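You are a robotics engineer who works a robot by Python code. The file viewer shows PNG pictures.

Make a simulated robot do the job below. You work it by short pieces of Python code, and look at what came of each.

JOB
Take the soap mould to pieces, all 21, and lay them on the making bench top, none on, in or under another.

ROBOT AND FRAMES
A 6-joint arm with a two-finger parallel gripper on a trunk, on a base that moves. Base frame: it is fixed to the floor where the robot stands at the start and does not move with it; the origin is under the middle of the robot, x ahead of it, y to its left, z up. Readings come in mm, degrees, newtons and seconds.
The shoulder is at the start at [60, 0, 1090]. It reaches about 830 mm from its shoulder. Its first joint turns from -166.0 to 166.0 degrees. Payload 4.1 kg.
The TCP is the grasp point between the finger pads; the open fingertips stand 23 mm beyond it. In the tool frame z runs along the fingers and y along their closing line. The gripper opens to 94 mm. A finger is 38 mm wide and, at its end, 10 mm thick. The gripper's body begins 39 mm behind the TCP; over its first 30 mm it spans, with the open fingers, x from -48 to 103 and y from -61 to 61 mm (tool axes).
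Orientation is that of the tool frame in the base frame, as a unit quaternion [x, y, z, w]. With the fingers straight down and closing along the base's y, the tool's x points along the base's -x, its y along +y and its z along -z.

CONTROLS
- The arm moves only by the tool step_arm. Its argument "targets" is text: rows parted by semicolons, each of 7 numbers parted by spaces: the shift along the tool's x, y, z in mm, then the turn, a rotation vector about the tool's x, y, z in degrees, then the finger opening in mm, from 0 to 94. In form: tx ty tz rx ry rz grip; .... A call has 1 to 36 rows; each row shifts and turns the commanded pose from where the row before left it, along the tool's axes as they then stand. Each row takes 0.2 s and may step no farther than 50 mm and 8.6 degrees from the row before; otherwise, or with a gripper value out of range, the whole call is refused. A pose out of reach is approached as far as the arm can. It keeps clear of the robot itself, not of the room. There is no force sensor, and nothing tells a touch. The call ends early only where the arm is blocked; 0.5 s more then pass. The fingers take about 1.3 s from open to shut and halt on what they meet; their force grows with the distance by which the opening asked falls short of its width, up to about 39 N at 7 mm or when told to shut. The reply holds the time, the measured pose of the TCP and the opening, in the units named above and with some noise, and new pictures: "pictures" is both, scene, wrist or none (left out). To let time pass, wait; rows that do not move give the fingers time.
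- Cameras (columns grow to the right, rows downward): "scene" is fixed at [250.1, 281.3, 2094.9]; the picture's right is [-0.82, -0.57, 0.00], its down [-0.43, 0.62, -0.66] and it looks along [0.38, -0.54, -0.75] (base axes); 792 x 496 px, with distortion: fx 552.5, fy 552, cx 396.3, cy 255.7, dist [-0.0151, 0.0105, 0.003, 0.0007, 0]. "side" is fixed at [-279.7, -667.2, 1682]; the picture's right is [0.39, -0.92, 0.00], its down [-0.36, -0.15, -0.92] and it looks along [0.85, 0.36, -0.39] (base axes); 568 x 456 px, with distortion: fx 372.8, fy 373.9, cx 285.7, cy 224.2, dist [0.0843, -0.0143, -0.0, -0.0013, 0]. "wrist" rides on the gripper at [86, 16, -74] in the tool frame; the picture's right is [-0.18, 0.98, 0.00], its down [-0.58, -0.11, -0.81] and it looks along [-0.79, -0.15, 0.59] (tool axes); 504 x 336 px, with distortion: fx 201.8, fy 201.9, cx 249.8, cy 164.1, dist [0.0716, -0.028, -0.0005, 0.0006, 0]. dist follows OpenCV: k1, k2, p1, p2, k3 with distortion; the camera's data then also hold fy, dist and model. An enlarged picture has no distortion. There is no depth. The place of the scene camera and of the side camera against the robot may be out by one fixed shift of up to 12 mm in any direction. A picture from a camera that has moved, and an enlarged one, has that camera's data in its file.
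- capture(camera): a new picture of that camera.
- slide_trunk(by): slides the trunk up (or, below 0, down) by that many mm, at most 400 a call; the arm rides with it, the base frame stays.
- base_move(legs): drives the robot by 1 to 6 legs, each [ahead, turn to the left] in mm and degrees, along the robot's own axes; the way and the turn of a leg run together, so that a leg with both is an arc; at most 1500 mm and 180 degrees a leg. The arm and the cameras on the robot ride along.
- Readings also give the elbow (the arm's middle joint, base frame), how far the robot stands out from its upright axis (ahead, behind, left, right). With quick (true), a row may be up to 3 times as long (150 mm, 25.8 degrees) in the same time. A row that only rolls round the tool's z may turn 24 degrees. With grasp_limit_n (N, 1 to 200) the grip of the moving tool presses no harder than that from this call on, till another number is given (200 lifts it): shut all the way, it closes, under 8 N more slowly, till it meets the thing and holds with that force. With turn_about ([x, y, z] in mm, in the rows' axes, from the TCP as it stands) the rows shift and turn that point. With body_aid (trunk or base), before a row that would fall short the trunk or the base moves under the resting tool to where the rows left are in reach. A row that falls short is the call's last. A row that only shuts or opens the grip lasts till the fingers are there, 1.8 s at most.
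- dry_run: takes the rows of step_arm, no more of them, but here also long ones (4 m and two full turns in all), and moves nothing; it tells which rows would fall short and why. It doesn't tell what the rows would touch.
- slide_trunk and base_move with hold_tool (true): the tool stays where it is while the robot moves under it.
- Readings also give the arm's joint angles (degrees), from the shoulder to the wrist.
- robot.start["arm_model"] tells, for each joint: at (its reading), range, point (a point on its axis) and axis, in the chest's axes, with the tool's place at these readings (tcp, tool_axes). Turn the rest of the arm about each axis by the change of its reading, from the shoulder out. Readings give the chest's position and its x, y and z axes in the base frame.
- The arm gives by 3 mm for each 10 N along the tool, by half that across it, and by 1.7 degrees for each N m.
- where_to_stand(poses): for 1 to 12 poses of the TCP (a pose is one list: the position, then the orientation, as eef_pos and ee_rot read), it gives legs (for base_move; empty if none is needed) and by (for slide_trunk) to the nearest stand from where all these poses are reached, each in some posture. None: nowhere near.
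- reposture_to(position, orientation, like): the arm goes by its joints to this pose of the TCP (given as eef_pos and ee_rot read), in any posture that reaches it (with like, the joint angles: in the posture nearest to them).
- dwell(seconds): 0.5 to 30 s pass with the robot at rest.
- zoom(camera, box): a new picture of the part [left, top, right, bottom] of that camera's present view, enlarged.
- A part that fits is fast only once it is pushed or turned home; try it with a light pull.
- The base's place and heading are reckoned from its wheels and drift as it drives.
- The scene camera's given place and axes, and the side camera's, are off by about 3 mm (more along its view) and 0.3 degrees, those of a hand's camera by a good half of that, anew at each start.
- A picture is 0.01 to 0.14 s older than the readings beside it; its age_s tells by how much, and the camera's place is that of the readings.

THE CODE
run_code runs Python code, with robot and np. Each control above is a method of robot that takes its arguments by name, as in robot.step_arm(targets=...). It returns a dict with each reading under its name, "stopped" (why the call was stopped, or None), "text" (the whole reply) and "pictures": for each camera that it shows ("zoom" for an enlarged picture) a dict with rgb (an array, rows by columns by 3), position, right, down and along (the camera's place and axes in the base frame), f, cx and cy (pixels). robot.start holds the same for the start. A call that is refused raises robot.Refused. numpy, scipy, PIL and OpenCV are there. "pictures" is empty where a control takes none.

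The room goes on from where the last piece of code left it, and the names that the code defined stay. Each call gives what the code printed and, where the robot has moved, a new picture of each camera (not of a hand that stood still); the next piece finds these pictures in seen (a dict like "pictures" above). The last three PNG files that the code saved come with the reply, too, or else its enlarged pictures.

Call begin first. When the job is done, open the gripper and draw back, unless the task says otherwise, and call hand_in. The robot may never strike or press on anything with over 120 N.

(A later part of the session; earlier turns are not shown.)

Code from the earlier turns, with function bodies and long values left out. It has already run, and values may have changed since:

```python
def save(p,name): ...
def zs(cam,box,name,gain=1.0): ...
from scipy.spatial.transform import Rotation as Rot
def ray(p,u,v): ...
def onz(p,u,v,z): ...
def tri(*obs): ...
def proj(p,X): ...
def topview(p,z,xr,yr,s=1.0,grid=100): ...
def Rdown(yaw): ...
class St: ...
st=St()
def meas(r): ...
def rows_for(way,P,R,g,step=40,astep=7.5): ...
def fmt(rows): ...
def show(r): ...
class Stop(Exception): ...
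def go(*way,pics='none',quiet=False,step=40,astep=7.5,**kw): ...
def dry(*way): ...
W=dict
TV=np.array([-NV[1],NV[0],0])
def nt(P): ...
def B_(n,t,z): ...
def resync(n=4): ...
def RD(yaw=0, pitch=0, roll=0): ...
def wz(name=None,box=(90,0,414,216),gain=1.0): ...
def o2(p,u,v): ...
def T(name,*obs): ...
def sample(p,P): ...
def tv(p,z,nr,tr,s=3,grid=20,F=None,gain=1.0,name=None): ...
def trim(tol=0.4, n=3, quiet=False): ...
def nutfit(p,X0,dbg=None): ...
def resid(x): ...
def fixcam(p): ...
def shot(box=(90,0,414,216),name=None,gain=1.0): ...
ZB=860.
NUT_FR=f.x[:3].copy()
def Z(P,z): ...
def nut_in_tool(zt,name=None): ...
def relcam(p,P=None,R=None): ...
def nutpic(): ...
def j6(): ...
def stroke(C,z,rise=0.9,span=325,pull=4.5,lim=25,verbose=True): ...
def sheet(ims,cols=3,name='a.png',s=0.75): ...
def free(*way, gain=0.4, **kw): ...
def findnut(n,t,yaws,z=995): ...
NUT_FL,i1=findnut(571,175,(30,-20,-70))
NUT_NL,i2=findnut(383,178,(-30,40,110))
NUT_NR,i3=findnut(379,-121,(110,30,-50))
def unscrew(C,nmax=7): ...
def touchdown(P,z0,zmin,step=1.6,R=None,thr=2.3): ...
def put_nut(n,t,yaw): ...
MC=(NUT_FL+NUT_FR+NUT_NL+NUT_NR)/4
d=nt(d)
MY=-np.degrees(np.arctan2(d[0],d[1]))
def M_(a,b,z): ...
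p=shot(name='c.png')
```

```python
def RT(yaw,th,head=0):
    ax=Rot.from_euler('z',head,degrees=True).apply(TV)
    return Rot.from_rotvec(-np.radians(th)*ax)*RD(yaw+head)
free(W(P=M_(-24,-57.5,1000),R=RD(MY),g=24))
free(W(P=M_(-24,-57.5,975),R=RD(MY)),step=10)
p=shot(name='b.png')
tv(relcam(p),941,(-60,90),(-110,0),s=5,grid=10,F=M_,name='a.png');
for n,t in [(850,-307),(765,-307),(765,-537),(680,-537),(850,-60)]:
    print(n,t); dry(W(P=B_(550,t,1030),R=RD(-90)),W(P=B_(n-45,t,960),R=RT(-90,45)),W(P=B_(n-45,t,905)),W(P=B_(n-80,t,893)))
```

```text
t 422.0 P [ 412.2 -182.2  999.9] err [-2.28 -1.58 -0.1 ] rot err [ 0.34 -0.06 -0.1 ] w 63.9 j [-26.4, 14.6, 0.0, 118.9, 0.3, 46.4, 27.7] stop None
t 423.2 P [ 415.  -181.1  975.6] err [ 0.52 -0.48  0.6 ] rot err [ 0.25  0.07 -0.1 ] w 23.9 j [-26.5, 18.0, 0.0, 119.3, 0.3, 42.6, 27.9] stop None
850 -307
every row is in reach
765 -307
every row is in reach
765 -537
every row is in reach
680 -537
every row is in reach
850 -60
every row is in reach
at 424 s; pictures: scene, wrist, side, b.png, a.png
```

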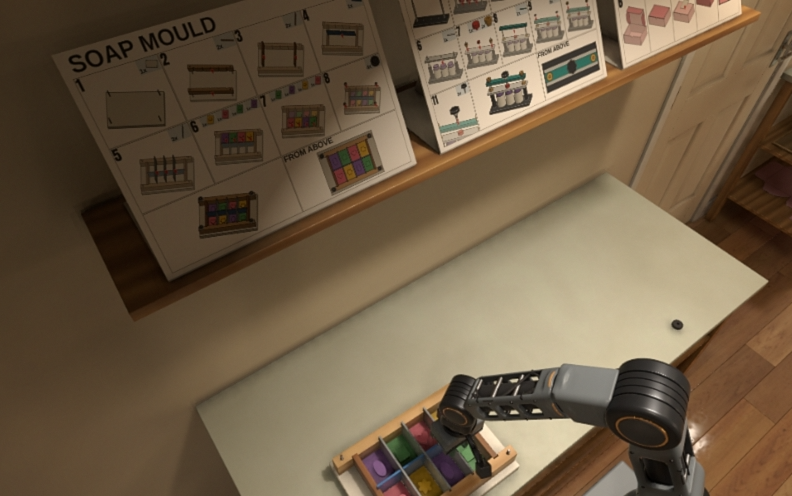

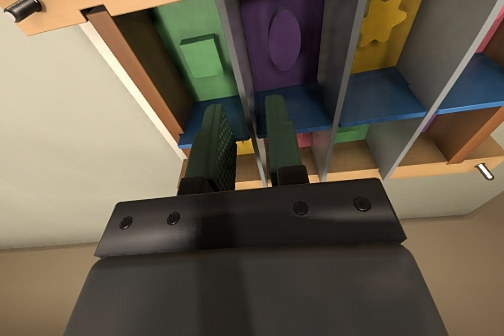

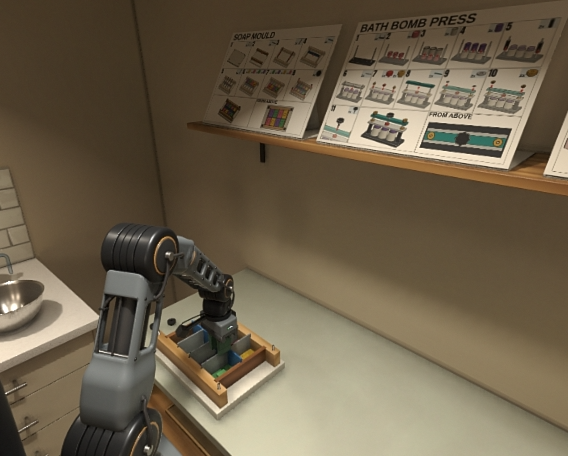

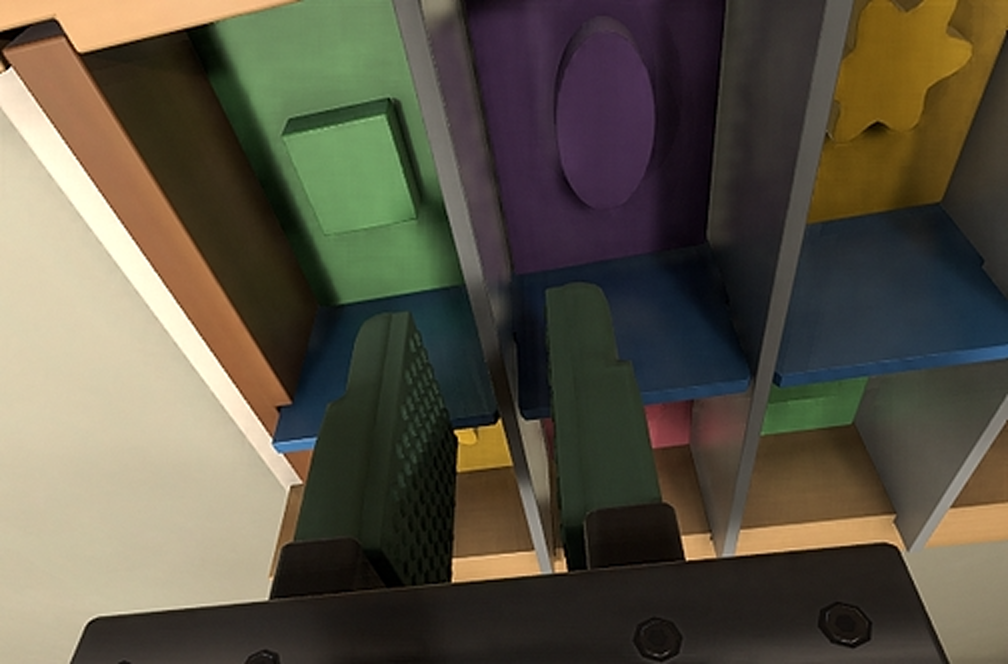

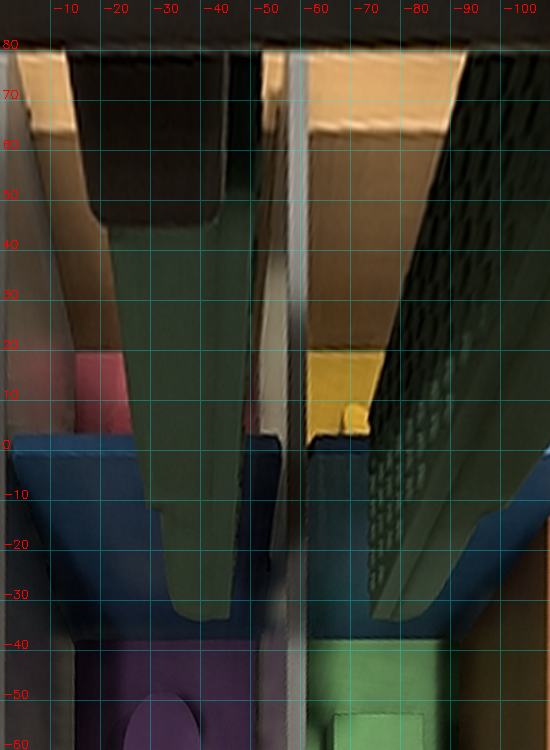

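```python
free(W(P=M_(-24,-59.2,962),R=RD(MY),g=20),step=8)
go(W(P=M_(-24,-59.2,947),R=RD(MY)),step=8)
go(W(g=0),grasp_limit_n=200)
for z in (950,953,956):
    go(W(P=Z(st.P,z)))
wz('a.png');
```

```text
t 424.7 P [ 413.8 -180.7  961.9] err [-0.07  1.51 -0.1 ] rot err [-0.18 -0.32  0.01] w 20.8 j [-26.7, 19.4, 0.0, 120.0, -0.4, 40.4, 28.6] stop None
t 425.5 P [ 416.8 -182.3  947.4] err [ 2.93 -0.09  0.4 ] rot err [-0.27 -0.18  0.01] w 20.8 j [-26.5, 21.7, 0.0, 120.1, -0.4, 38.0, 28.3] stop None
t 426.5 P [ 416.9 -182.4  947.4] err [ 3.03 -0.19  0.4 ] rot err [0.13 0.09 0.01] w 3.0 j [-26.2, 21.9, 0.0, 119.9, 0.3, 38.3, 27.6] stop None
t 427.2 P [ 414.7 -183.2  948.7] err [ 0.83 -0.99 -1.3 ] rot err [0.13 0.09 0.01] w 3.0 j [-26.2, 21.4, 0.0, 120.0, 0.3, 38.6, 27.5] stop None
t 427.6 P [ 415.8 -181.8  953.1] err [1.93 0.41 0.1 ] rot err [ 0.23 -0.04  0.01] w 3.0 j [-26.3, 20.9, 0.0, 119.9, 0.3, 39.2, 27.6] stop None
t 428.3 P [ 416.  -182.9  955.4] err [ 2.13 -0.69 -0.6 ] rot err [0.13 0.09 0.01] w 3.0 j [-26.2, 20.5, 0.0, 119.7, 0.3, 39.8, 27.5] stop None
at 428 s; pictures: scene, wrist, side, a.png
```

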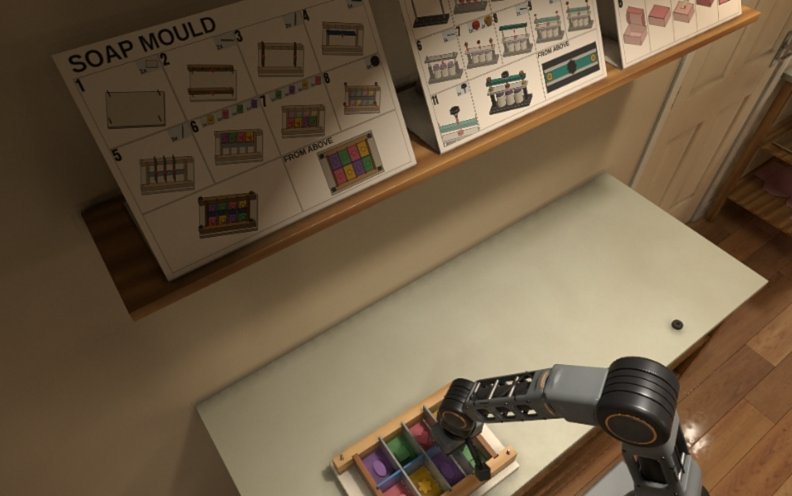

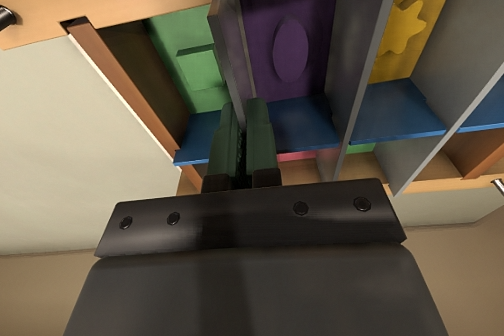

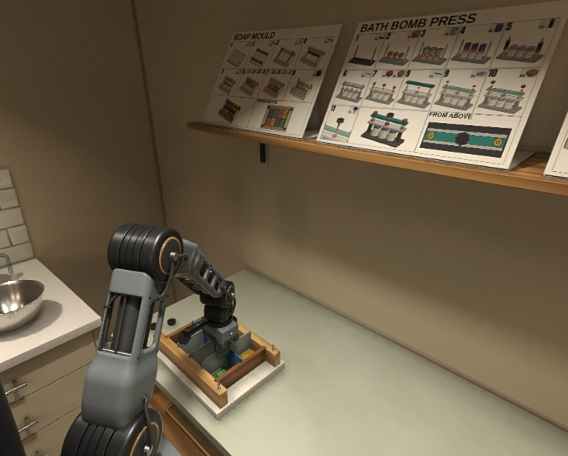

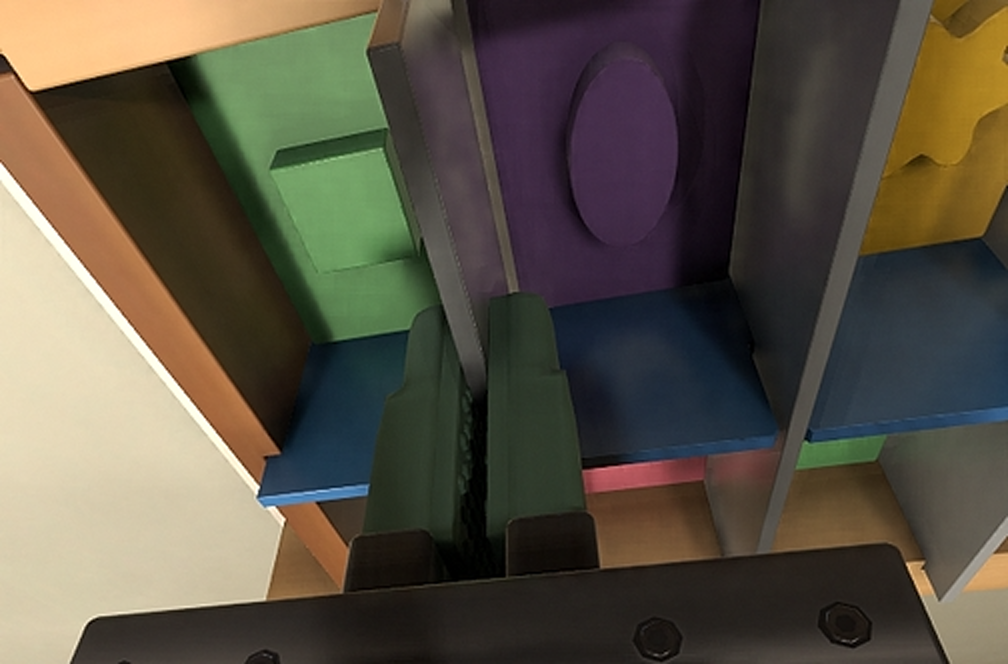

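```python
def lift(z1,step=8,lag=5.5):
    while st.P[2]<z1-.01:
        r=go(W(P=Z(st.P,min(z1,st.P[2]+step))),step=step/2,quiet=True); e=np.array(r['eef_pos'])-st.P
        print('  z %.0f err'%st.P[2],e,'w',r['width'])
        if e[2]<-lag: print('LAG'); return False
    return True
if lift(1016,step=12):
    free(W(P=Z(st.P,1050)),step=20)
wz('a.png'); zs('side',[130,260,310,420],'b.png',1.3);
```

```text
z 968 err [ 2.33 -0.89  0.1 ] w 3.0
  z 980 err [ 2.83 -0.39  0.1 ] w 3.0
  z 992 err [ 1.63 -1.09  0.7 ] w 3.0
  z 1004 err [ 2.23 -2.09  0.7 ] w 3.0
  z 1016 err [ 3.23 -0.49  0.  ] w 3.0
t 433.0 P [ 416.6 -184.  1048.8] err [ 2.73 -1.79 -1.2 ] rot err [ 0.11 -0.02 -0.1 ] w 3.0 j [-26.0, 10.2, 0.0, 114.9, 0.2, 54.9, 27.5] stop None
at 433 s; pictures: scene, wrist, side, a.png, b.png
```

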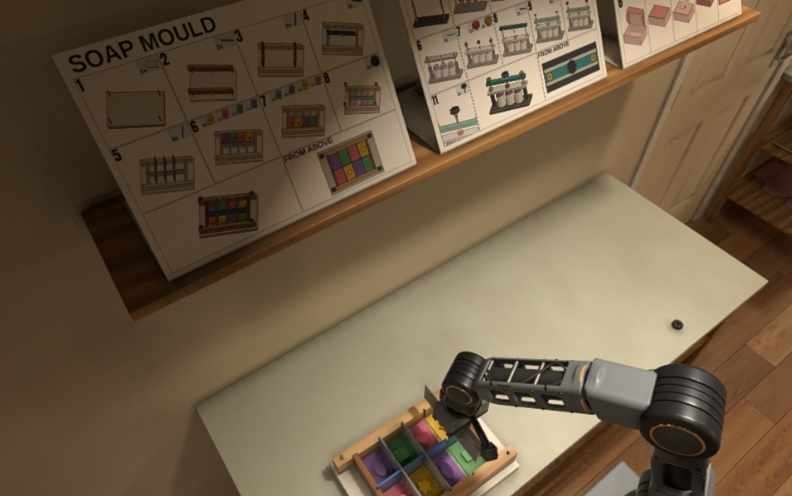

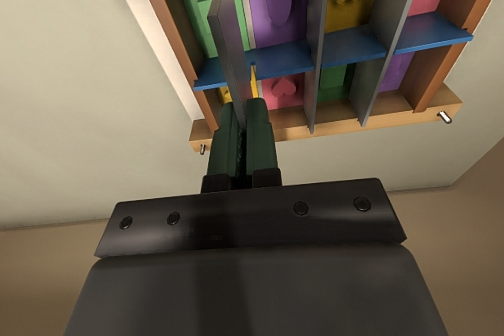

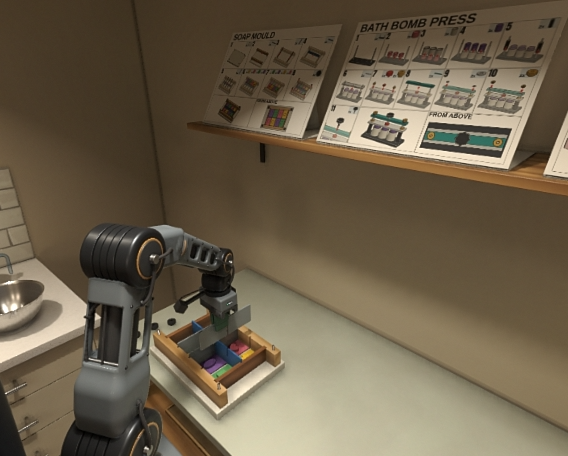

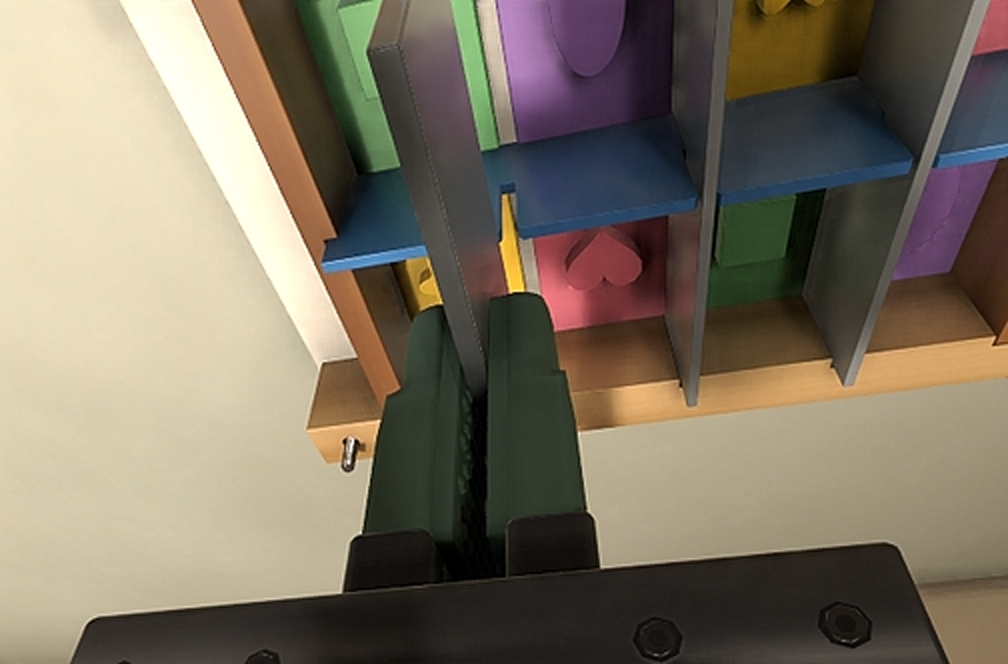

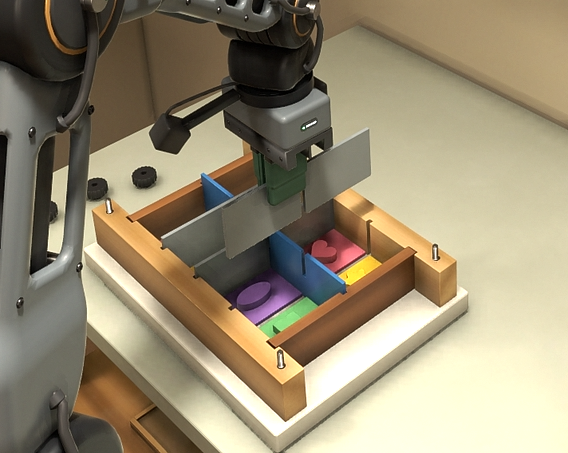

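```python
def flat_approach(nE,t,h,thick=4,yaw=-90):
    s=np.sqrt(.5); zc=ZB+(h+thick/2)*s; n=nE-h*s
    free(W(P=B_(520,min(t,-200),1050),R=RD(yaw)),quiet=True)
    free(W(P=B_(n,t,985),R=RT(yaw,45)),astep=5,step=30)
    free(W(P=B_(n,t,zc+14),R=RT(yaw,45)),step=15)
    free(W(P=B_(n,t,zc+6),R=RT(yaw,45)),step=5)
    return n,zc
n,zc=flat_approach(850,-307,62)
for dz in (3,1,-0.5,-2):
    go(W(P=B_(n,-307,zc+dz),R=RT(-90,45)))
wz('a.png'); zs('scene',[400,220,580,360],'b.png',1.2); zs('side',[280,260,440,420],'c.png',1.2);
```

```text
t 438.4 P [ 652.5 -560.8  984.8] err [-2.99 -0.02 -0.2 ] rot err [0.02 0.37 0.02] w 3.0 j [10.3, 53.3, 0.0, 66.6, 24.8, 17.3, 58.7] stop None
t 439.8 P [ 657.6 -559.1  918.8] err [ 2.11  1.68 -0.45] rot err [ 0.22 -0.11 -0.03] w 3.0 j [10.1, 60.6, 0.0, 65.1, 37.1, 12.1, 46.5] stop None
t 440.4 P [ 656.9 -559.4  909.9] err [ 1.41  1.38 -1.35] rot err [ 0.22 -0.11 -0.03] w 3.0 j [10.2, 61.4, 0.0, 65.0, 39.6, 11.6, 43.9] stop None
t 441.0 P [ 657.5 -561.8  910.5] err [ 2.01 -1.02  2.25] rot err [ 0.22 -0.11 -0.03] w 3.0 j [10.3, 61.7, 0.0, 64.8, 40.2, 11.6, 43.3] stop None
t 441.5 P [ 656.7 -561.2  908.1] err [ 1.21 -0.42  1.85] rot err [ 0.22 -0.11 -0.03] w 3.0 j [10.3, 61.9, 0.0, 64.7, 40.5, 11.5, 43.0] stop None
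t 442.0 P [ 656.6 -560.6  906.3] err [1.11 0.18 1.55] rot err [ 0.29 -0.01  0.08] w 3.0 j [10.3, 62.2, 0.0, 64.6, 41.0, 11.4, 42.4] stop None
t 442.5 P [ 656.5 -561.   904.3] err [ 1.01 -0.22  1.05] rot err [ 0.31 -0.05 -0.01] w 3.0 j [10.3, 62.3, 0.0, 64.5, 41.3, 11.3, 42.1] stop None
at 443 s; pictures: scene, wrist, side, a.png, b.png, c.png
```

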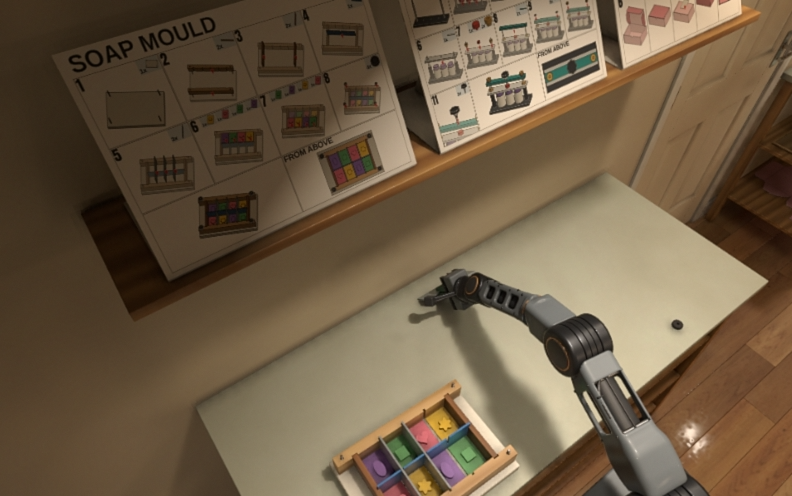

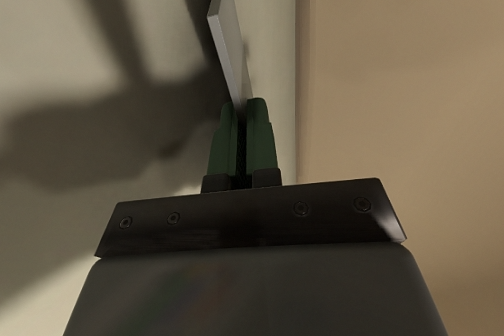

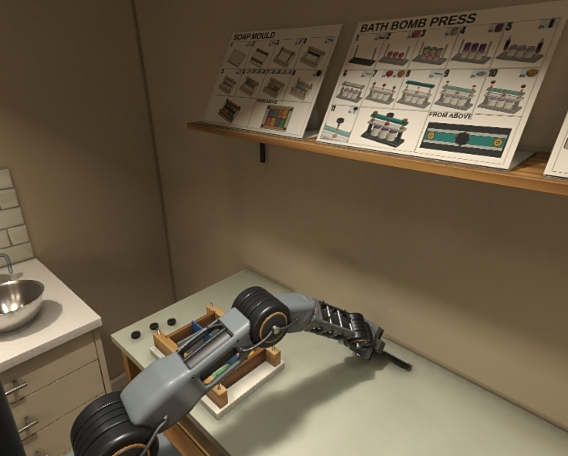

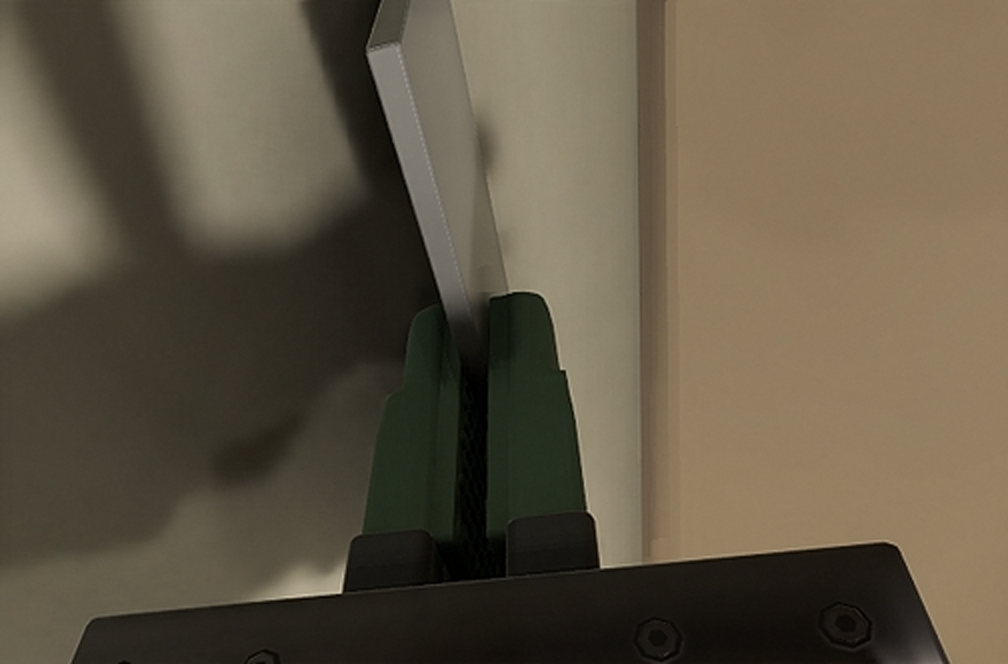

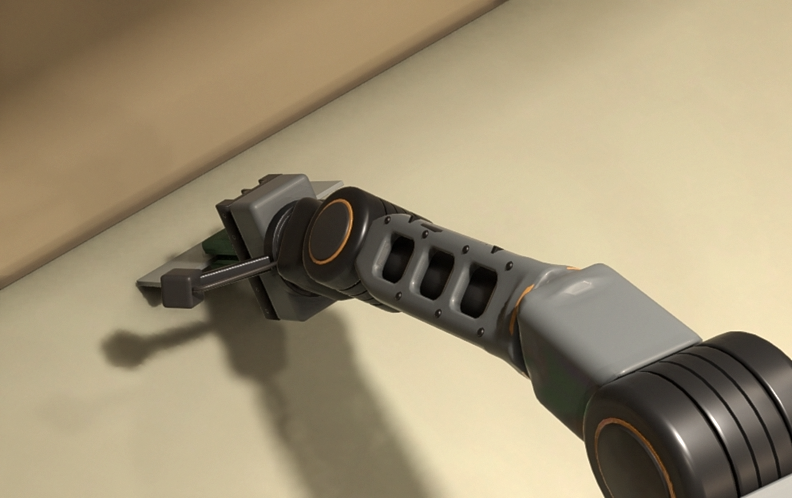

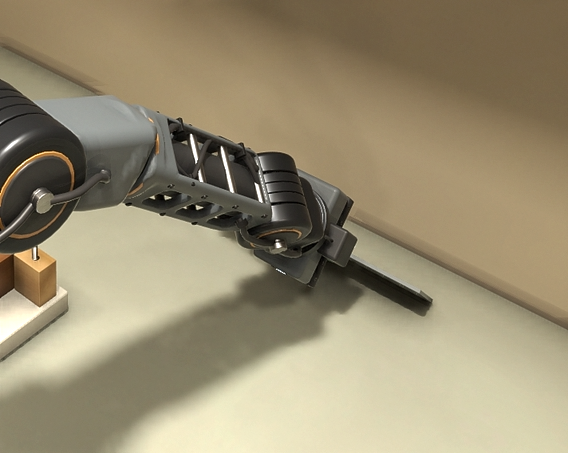

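```python
go(W(g=22,n=5,gramp=True)); wz('a.png')
go(W(P=B_(n-10,-307,894)),step=3); wz('b.png')
go(W(P=B_(n-42,-307,894)),step=4); wz('c.png')
free(W(P=B_(n-60,-307,960)),step=15)
free(W(P=B_(560,-200,1050),R=RD(-90)),astep=6)
```

```text
t 444.5 P [ 656.8 -560.9  904.1] err [ 1.31 -0.12  0.85] rot err [-0.11 -0.08 -0.09] w 22.4 j [10.2, 62.4, 0.0, 64.5, 40.4, 11.0, 42.9] stop None
t 445.9 P [ 646.8 -557.9  895.2] err [ 0.73 -0.49  1.2 ] rot err [-0.11 -0.08 -0.09] w 22.4 j [10.5, 61.7, 0.0, 67.8, 51.4, 9.4, 31.4] stop None
t 447.7 P [ 616.2 -547.3  895.6] err [ 0.25 -0.67  1.6 ] rot err [-0.11 -0.08 -0.09] w 22.4 j [11.1, 56.0, 0.0, 79.2, 88.7, 7.7, -6.6] stop None
t 449.2 P [ 600.9 -541.5  963.3] err [ 1.9  -0.94  3.3 ] rot err [-0.11 -0.08 -0.09] w 22.4 j [11.3, 45.7, 0.0, 85.5, 61.8, 9.0, 20.5] stop None
t 451.2 P [ 459.2 -378.8 1050.8] err [-0.6  -1.73  0.8 ] rot err [-0.16  0.03 -0.09] w 22.4 j [-0.1, 20.9, 0.0, 99.8, -0.2, 59.2, 90.4] stop None
at 451 s; pictures: scene, wrist, side, a.png, b.png, c.png
```

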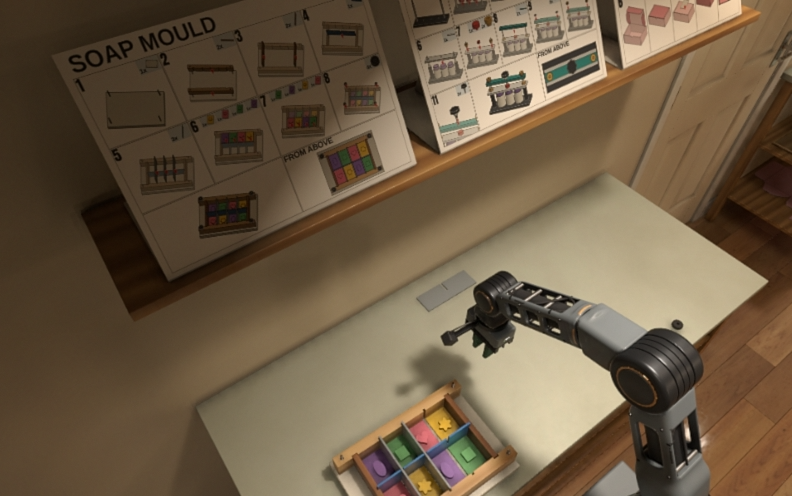

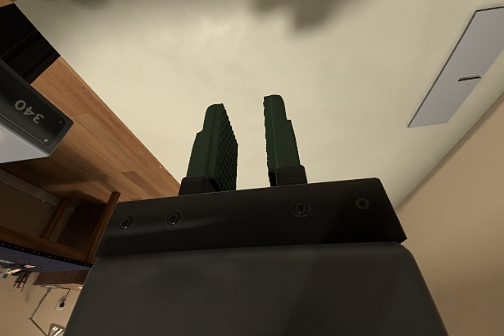

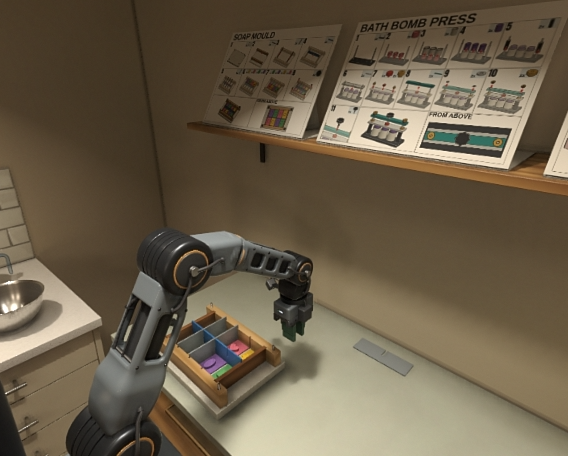

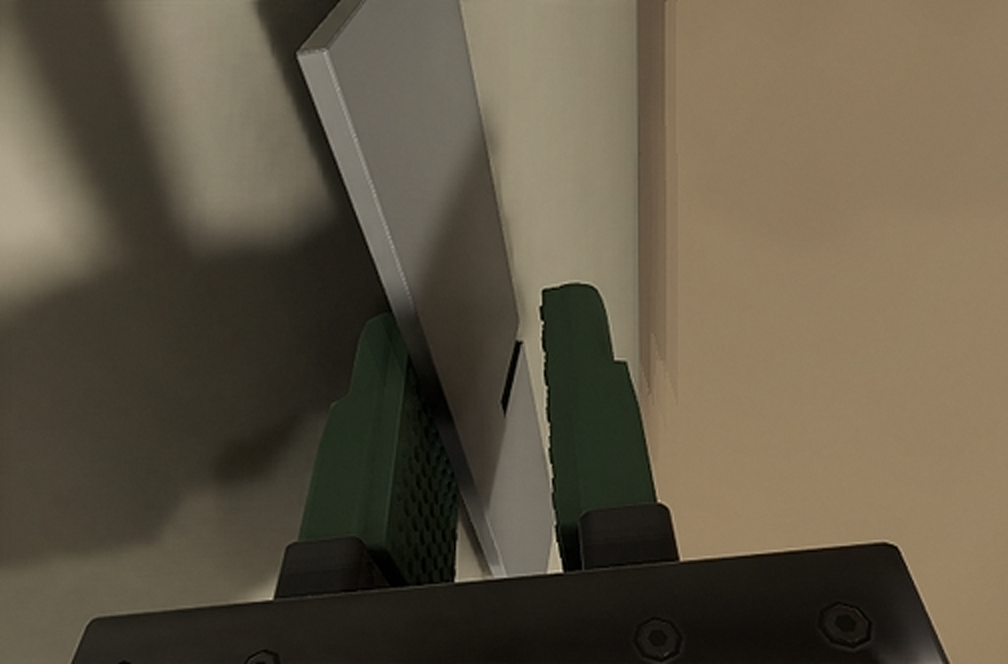

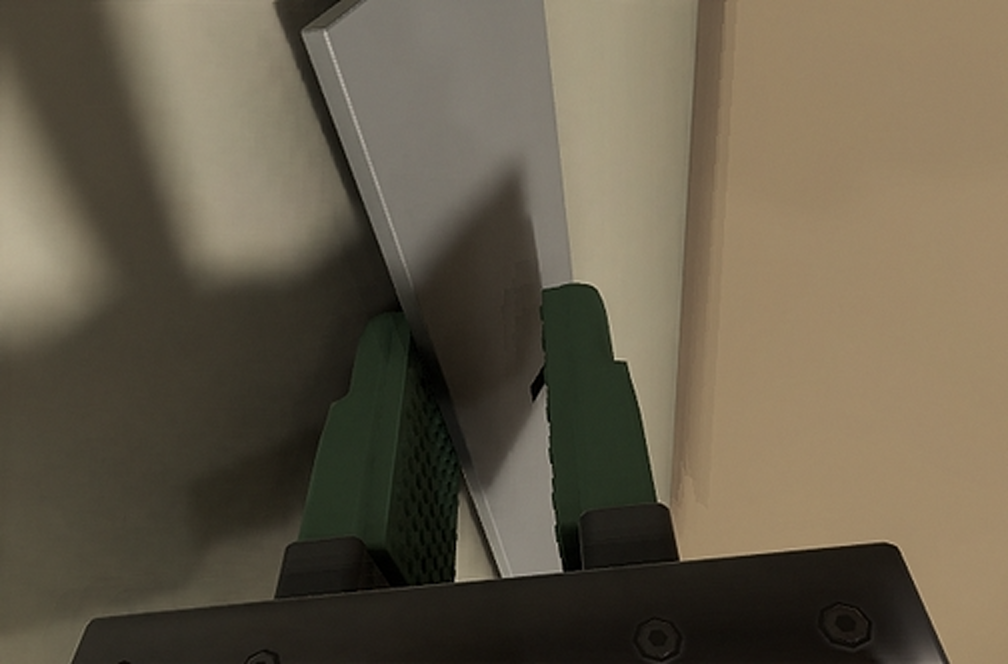

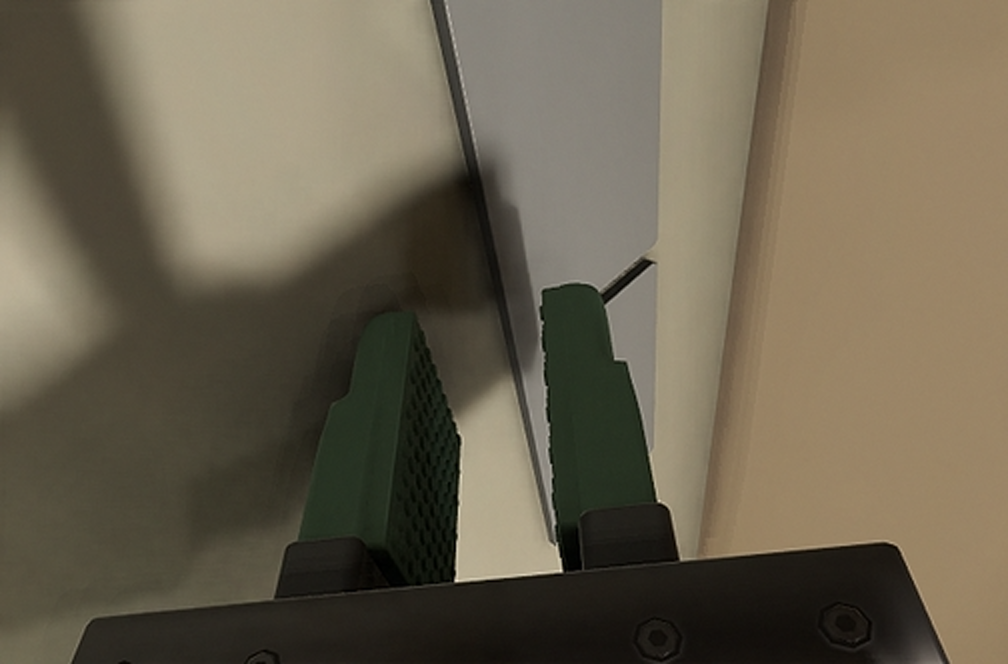

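```python
free(W(P=B_(520,-150,1070),R=RD(-30)),quiet=True)
r=robot.slide_trunk(by=-110,hold_tool=True); print(r['text']); st.last=r
st.P,st.R=meas(r)
free(W(P=M_(-24,0,1020),R=RD(MY),g=22),gain=.7)
free(W(P=M_(-24,0,990),R=RD(MY)),step=10,gain=.5)
free(W(P=M_(-24,0,975),R=RD(MY)),step=10)
p=shot(name='b.png')
tv(relcam(p),941,(-60,90),(-70,70),s=5,grid=10,F=M_,name='a.png');
```

```text
time: 455.8
eef_pos: [440.0, -316.1, 1071.4]
ee_rot: [0.421, 0.907, -0.002, 0.001]
width: 22.4
joint angles: [-7.6, 8.0, 0.0, 94.6, -0.2, 77.3, 37.8]
elbow: [110.2, -244.7, 1286.1]
trunk travel left (down, up): [-410.0, 180.0]
robot x, y, heading: [-25.3, -206.7, -19.8]
stands out: [522.0, 256.0, 275.0, 268.0]
chest position: [-23.9, -206.2, 981.8]
chest axes: [[0.9418, -0.3363, -0.0001], [0.3363, 0.9418, -0.0001], [0.0001, 0.0, 1.0]]
t 457.4 P [ 434.9 -126.8 1022.7] err [-0.28  0.18  2.7 ] rot err [0.13 0.09 0.48] w 22.4 j [-33.7, 9.6, 0.0, 101.0, 0.0, 69.4, 34.7] stop None
t 458.6 P [ 433.8 -126.3  988.6] err [-1.38  0.68 -1.4 ] rot err [ 0.11 -0.02 -0.1 ] w 22.4 j [-33.7, 11.0, 0.0, 105.1, 0.1, 63.9, 35.2] stop None
t 459.4 P [ 433.1 -125.4  973.8] err [-2.08  1.58 -1.2 ] rot err [ 0.11 -0.02 -0.1 ] w 22.4 j [-33.8, 12.1, 0.0, 106.5, 0.1, 61.4, 35.3] stop None
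at 460 s; pictures: scene, wrist, side, b.png, a.png
```

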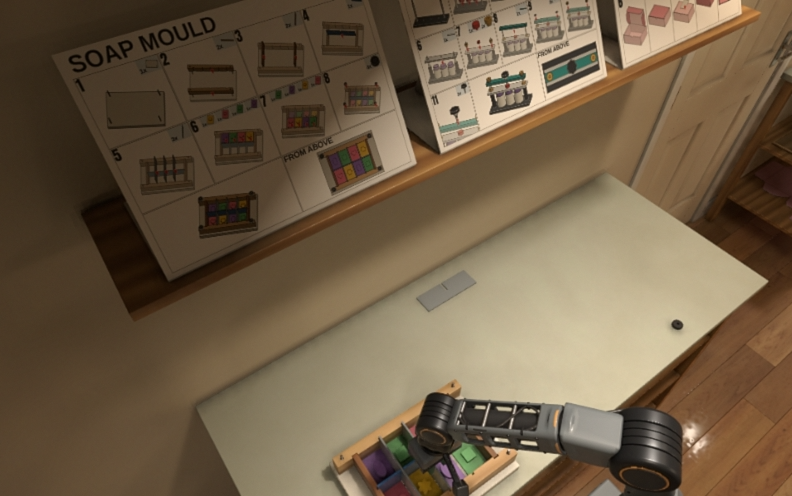

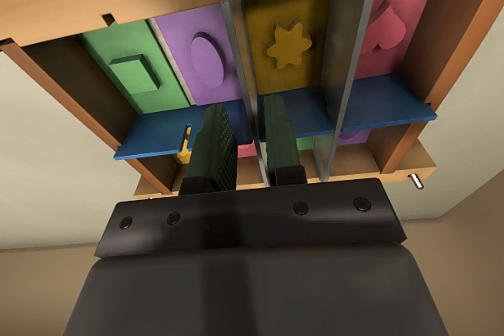

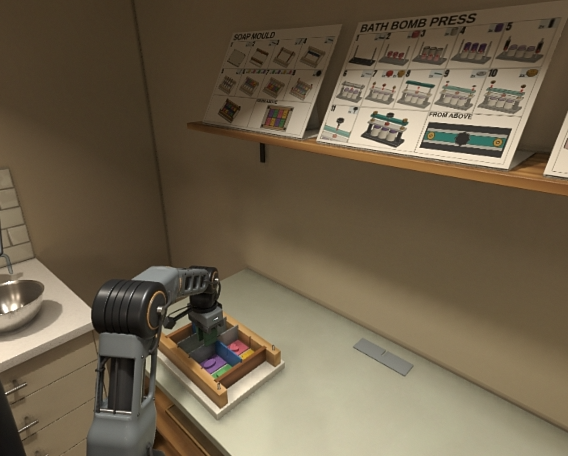

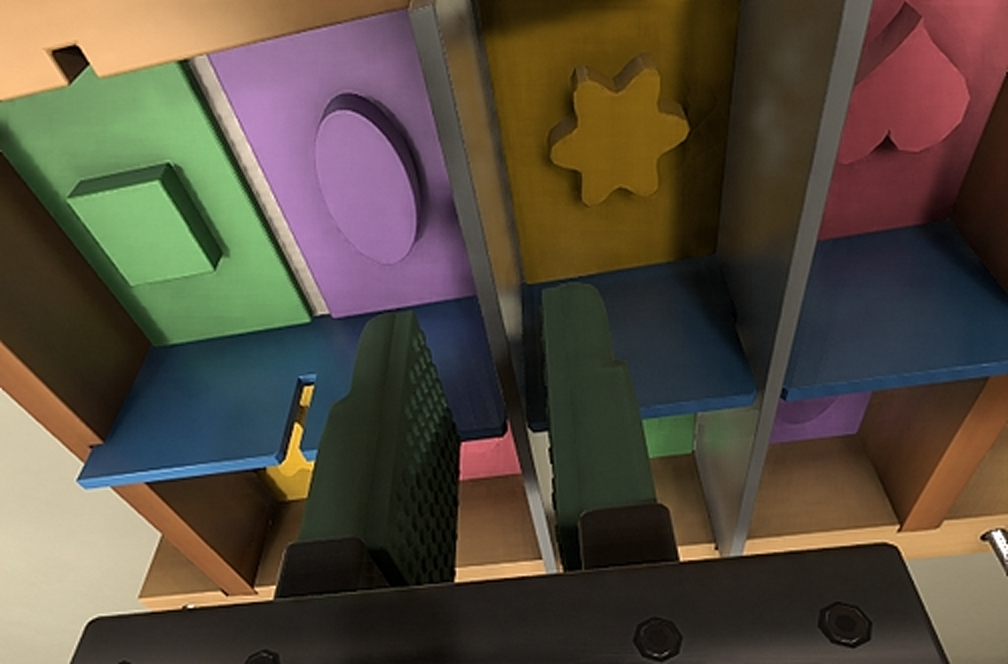

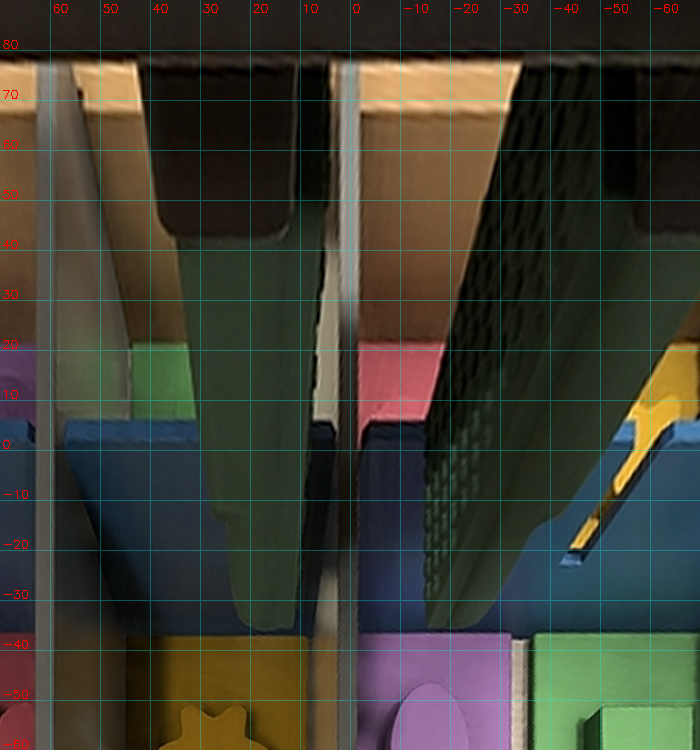

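```python
def pull_part(a,b,yaw,zg,zout,g=20,lim=200):
    free(W(P=M_(a,b,zg+15),R=RD(MY+yaw),g=g),step=8)
    go(W(P=M_(a,b,zg),R=RD(MY+yaw)),step=8)
    r=go(W(g=0),grasp_limit_n=lim)
    ok=lift(zg+4,step=4) and lift(zg+8,step=4) and lift(zout,step=14)
    return ok
def lay_flat(nE,t,h,thick=4,yaw=-90,th=30,name='a.png'):
    s,c=np.sin(np.radians(th)),np.cos(np.radians(th)); R=RT(yaw,th)
    zc=ZB+h*c+thick/2*s; n=nE-h*s+thick/2*c; w=thick+26
    free(W(P=B_(540,min(t,-200),1050),R=RD(yaw)),quiet=True)
    free(W(P=B_(n,t,zc+60),R=R),astep=5,step=30,quiet=True)
    free(W(P=B_(n,t,zc+14),R=R),step=15,quiet=True)
    free(W(P=B_(n,t,zc+6),R=R),step=5)
    go(W(P=B_(n,t,zc-1.2),R=R),step=2.5)
    ims=[wz()['rgb']]
    go(W(g=w,n=6,gramp=True),quiet=True); ims.append(wz()['rgb'])
    zl=ZB+3.2+23*c+(w/2+10)*s
    nl=nE-(h-23+5)-23*s+w/2*c
    go(W(P=B_(nl,t,zl)),step=3); ims.append(wz()['rgb'])
    go(W(P=B_(nl-30,t,zl)),step=3.5); ims.append(wz()['rgb'])
    free(W(P=B_(nl-45,t,zl+60)),step=15,quiet=True)
    free(W(P=B_(520,-200,1050),R=RD(yaw/2)),astep=6,quiet=True)
    sheet(ims,2,name,1)
if pull_part(-23,0.3,0,947,1016):
    free(W(P=Z(st.P,1050)),step=20)
    lay_flat(760,-307,62)
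```

```text
t 460.9 P [ 436.5 -127.2  961.5] err [ 0.28 -0.14 -0.5 ] rot err [ 0.11 -0.02 -0.1 ] w 20.0 j [-33.5, 13.5, 0.0, 106.9, 0.1, 59.7, 35.0] stop None
t 461.8 P [ 434.7 -127.4  946. ] err [-1.52 -0.34 -1.  ] rot err [ 0.11 -0.02 -0.1 ] w 20.0 j [-33.6, 14.6, 0.0, 108.4, 0.1, 57.1, 35.1] stop None
t 462.7 P [ 436.1 -126.4  946. ] err [-0.12  0.66 -1.  ] rot err [ 0.11 -0.02 -0.1 ] w 3.1 j [-33.6, 14.5, 0.0, 108.3, 0.1, 57.2, 35.1] stop None
  z 951 err [-0.52  0.46 -0.8 ] w 3.1
  z 955 err [-0.42  0.36  1.  ] w 3.1
  z 969 err [ 0.08 -0.54  0.7 ] w 3.1
  z 983 err [ 0.98  0.76 -1.1 ] w 3.1
  z 997 err [1.38 0.36 0.7 ] w 3.1
  z 1011 err [ 1.68 -0.04 -0.6 ] w 3.1
  z 1016 err [ 0.08  0.56 -0.3 ] w 3.1
t 468.9 P [ 437.3 -128.8 1049.5] err [ 1.08 -1.74 -0.5 ] rot err [ 0.02  0.11 -0.1 ] w 3.1 j [-33.4, 8.8, 0.0, 97.3, 0.1, 74.1, 34.9] stop None
t 475.6 P [ 584.8 -536.7  922.6] err [ 0.33 -1.34  1.91] rot err [ 0.21 -0.16 -0.05] w 3.1 j [11.2, 40.3, 0.0, 77.0, 10.4, 33.6, 71.8] stop None
t 476.7 P [ 584.8 -535.7  913.4] err [ 0.33 -0.34 -0.09] rot err [-0.45 -0.05 -0.07] w 3.1 j [10.9, 40.9, 0.0, 77.3, 9.4, 32.3, 72.6] stop None
t 481.4 P [ 573.4 -531.2  895.6] err [ 1.39 -0.31 -0.02] rot err [-0.41 -0.06 -0.22] w 30.1 j [11.1, 40.0, 0.0, 82.3, 10.8, 28.4, 70.8] stop None
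t 483.6 P [ 543.1 -519.8  894.7] err [-0.66  0.98 -0.92] rot err [-0.45 -0.05 -0.07] w 30.1 j [11.8, 34.7, 0.0, 91.4, 13.2, 24.6, 67.7] stop None
at 488 s; pictures: scene, wrist, side, a.png
```

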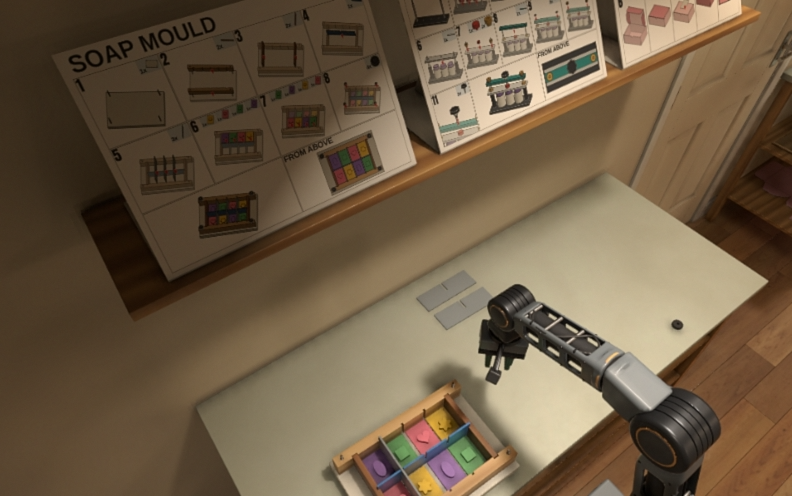

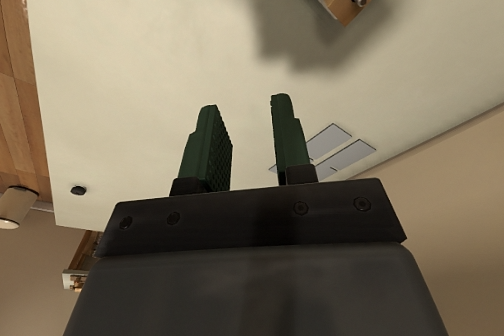

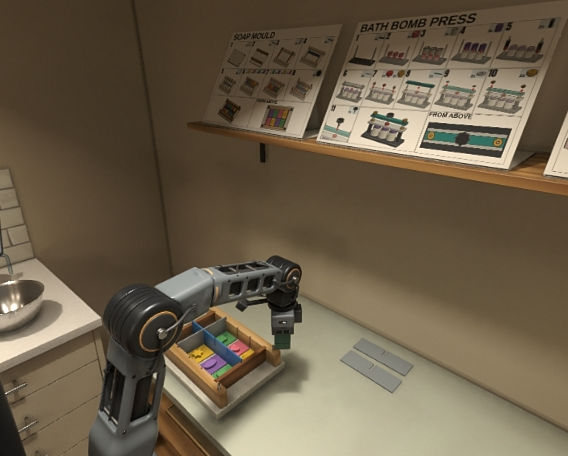

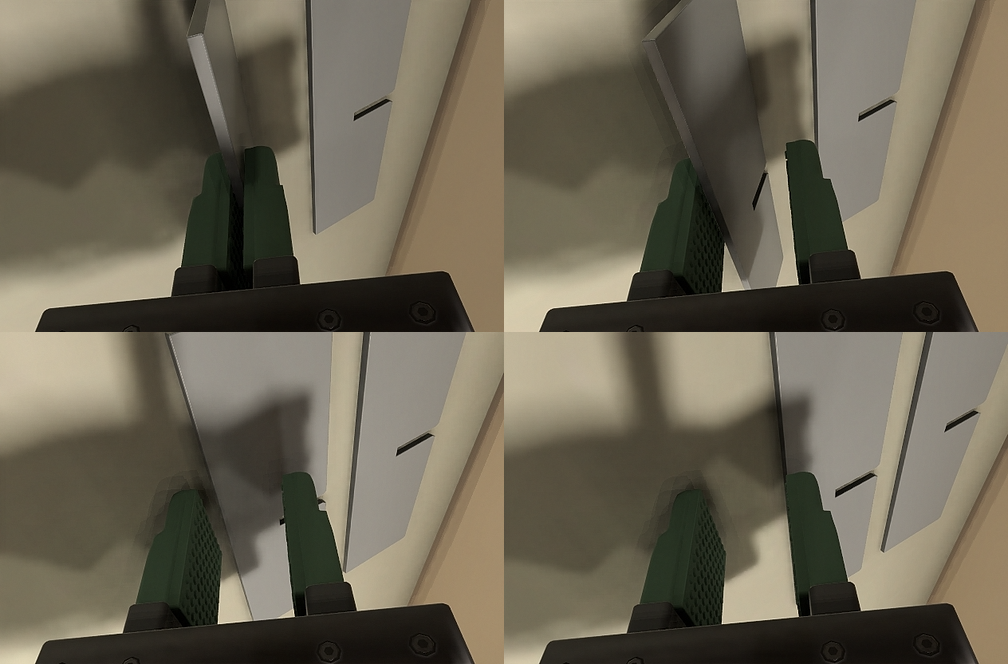

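```python
def hover(a,b,yaw,z,zv,g=22,ar=(-60,90),br=None):
    free(W(P=M_(a,b,1030),R=RD(MY+yaw),g=g),quiet=True,astep=8)
    free(W(P=M_(a,b,z+15)),step=15,quiet=True)
    free(W(P=M_(a,b,z),R=RD(MY+yaw)),step=10)
    p=shot(name='b.png')
    tv(relcam(p),zv,ar,br or (b-70,b+70),s=5,grid=10,F=M_,name='c.png'); return p
hover(-23,60.5,0,975,941)
if pull_part(-23,60.3,0,947,1016):
    free(W(P=Z(st.P,1050)),step=20)
    lay_flat(725,-530,62)
```

```text
t 492.6 P [457.3 -70.6 976. ] err [-0.6   0.29  1.  ] rot err [ 0.11 -0.02  0.26] w 22.1 j [-39.8, 18.7, 0.0, 97.3, 0.2, 64.0, 41.0] stop None
t 494.5 P [458.1 -72.2 959.7] err [ 0.27 -1.12 -2.3 ] rot err [ 0.02  0.11 -0.46] w 20.2 j [-39.7, 19.8, 0.0, 98.4, 0.1, 61.9, 41.4] stop None
t 495.4 P [456.5 -70.8 946.8] err [-1.33  0.28 -0.2 ] rot err [0.13 0.09 0.12] w 20.2 j [-39.8, 20.6, 0.0, 99.7, 0.1, 59.8, 41.1] stop None
t 496.3 P [456.5 -70.7 946.7] err [-1.33  0.38 -0.3 ] rot err [0.13 0.09 0.12] w 3.2 j [-39.8, 20.6, 0.0, 99.7, 0.1, 59.8, 41.1] stop None
  z 951 err [-0.73 -0.82 -2.8 ] w 3.2
  z 955 err [ 0.47  0.78 -1.6 ] w 3.2
  z 969 err [-0.33  0.98 -0.5 ] w 3.2
  z 983 err [-2.03  0.78 -0.8 ] w 3.2
  z 997 err [-0.23  1.68 -0.2 ] w 3.2
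  z 1011 err [-1.53  0.58 -1.8 ] w 3.2
  z 1016 err [-0.43  0.08 -0.7 ] w 3.2
t 503.4 P [ 458.6  -71.2 1049.3] err [ 0.77 -0.12 -0.7 ] rot err [0.02 0.11 0.12] w 3.2 j [-39.7, 15.6, 0.0, 88.6, 0.1, 75.9, 40.9] stop None
t 510.6 P [ 474.9 -732.8  922.6] err [-1.45  0.71  1.91] rot err [-0.2  -0.07  0.26] w 3.2 j [33.2, 51.1, 0.0, 57.7, 21.7, 47.5, 45.2] stop None
t 511.8 P [ 474.9 -732.7  913.9] err [-1.45  0.81  0.41] rot err [-0.16 -0.08  0.11] w 3.2 j [33.3, 51.8, 0.0, 58.2, 22.1, 46.4, 44.6] stop None
t 515.8 P [ 462.  -728.8  893.8] err [-1.88  0.24 -1.82] rot err [0.07 0.22 0.07] w 30.3 j [34.0, 50.5, 0.0, 63.7, 24.1, 43.1, 41.5] stop None
t 518.2 P [ 435.  -718.4  895.9] err [-0.64  0.53  0.28] rot err [0.07 0.22 0.07] w 30.3 j [35.7, 45.3, 0.0, 72.8, 26.8, 40.1, 36.9] stop None
at 522 s; pictures: scene, wrist, side, b.png, c.png, a.png
```

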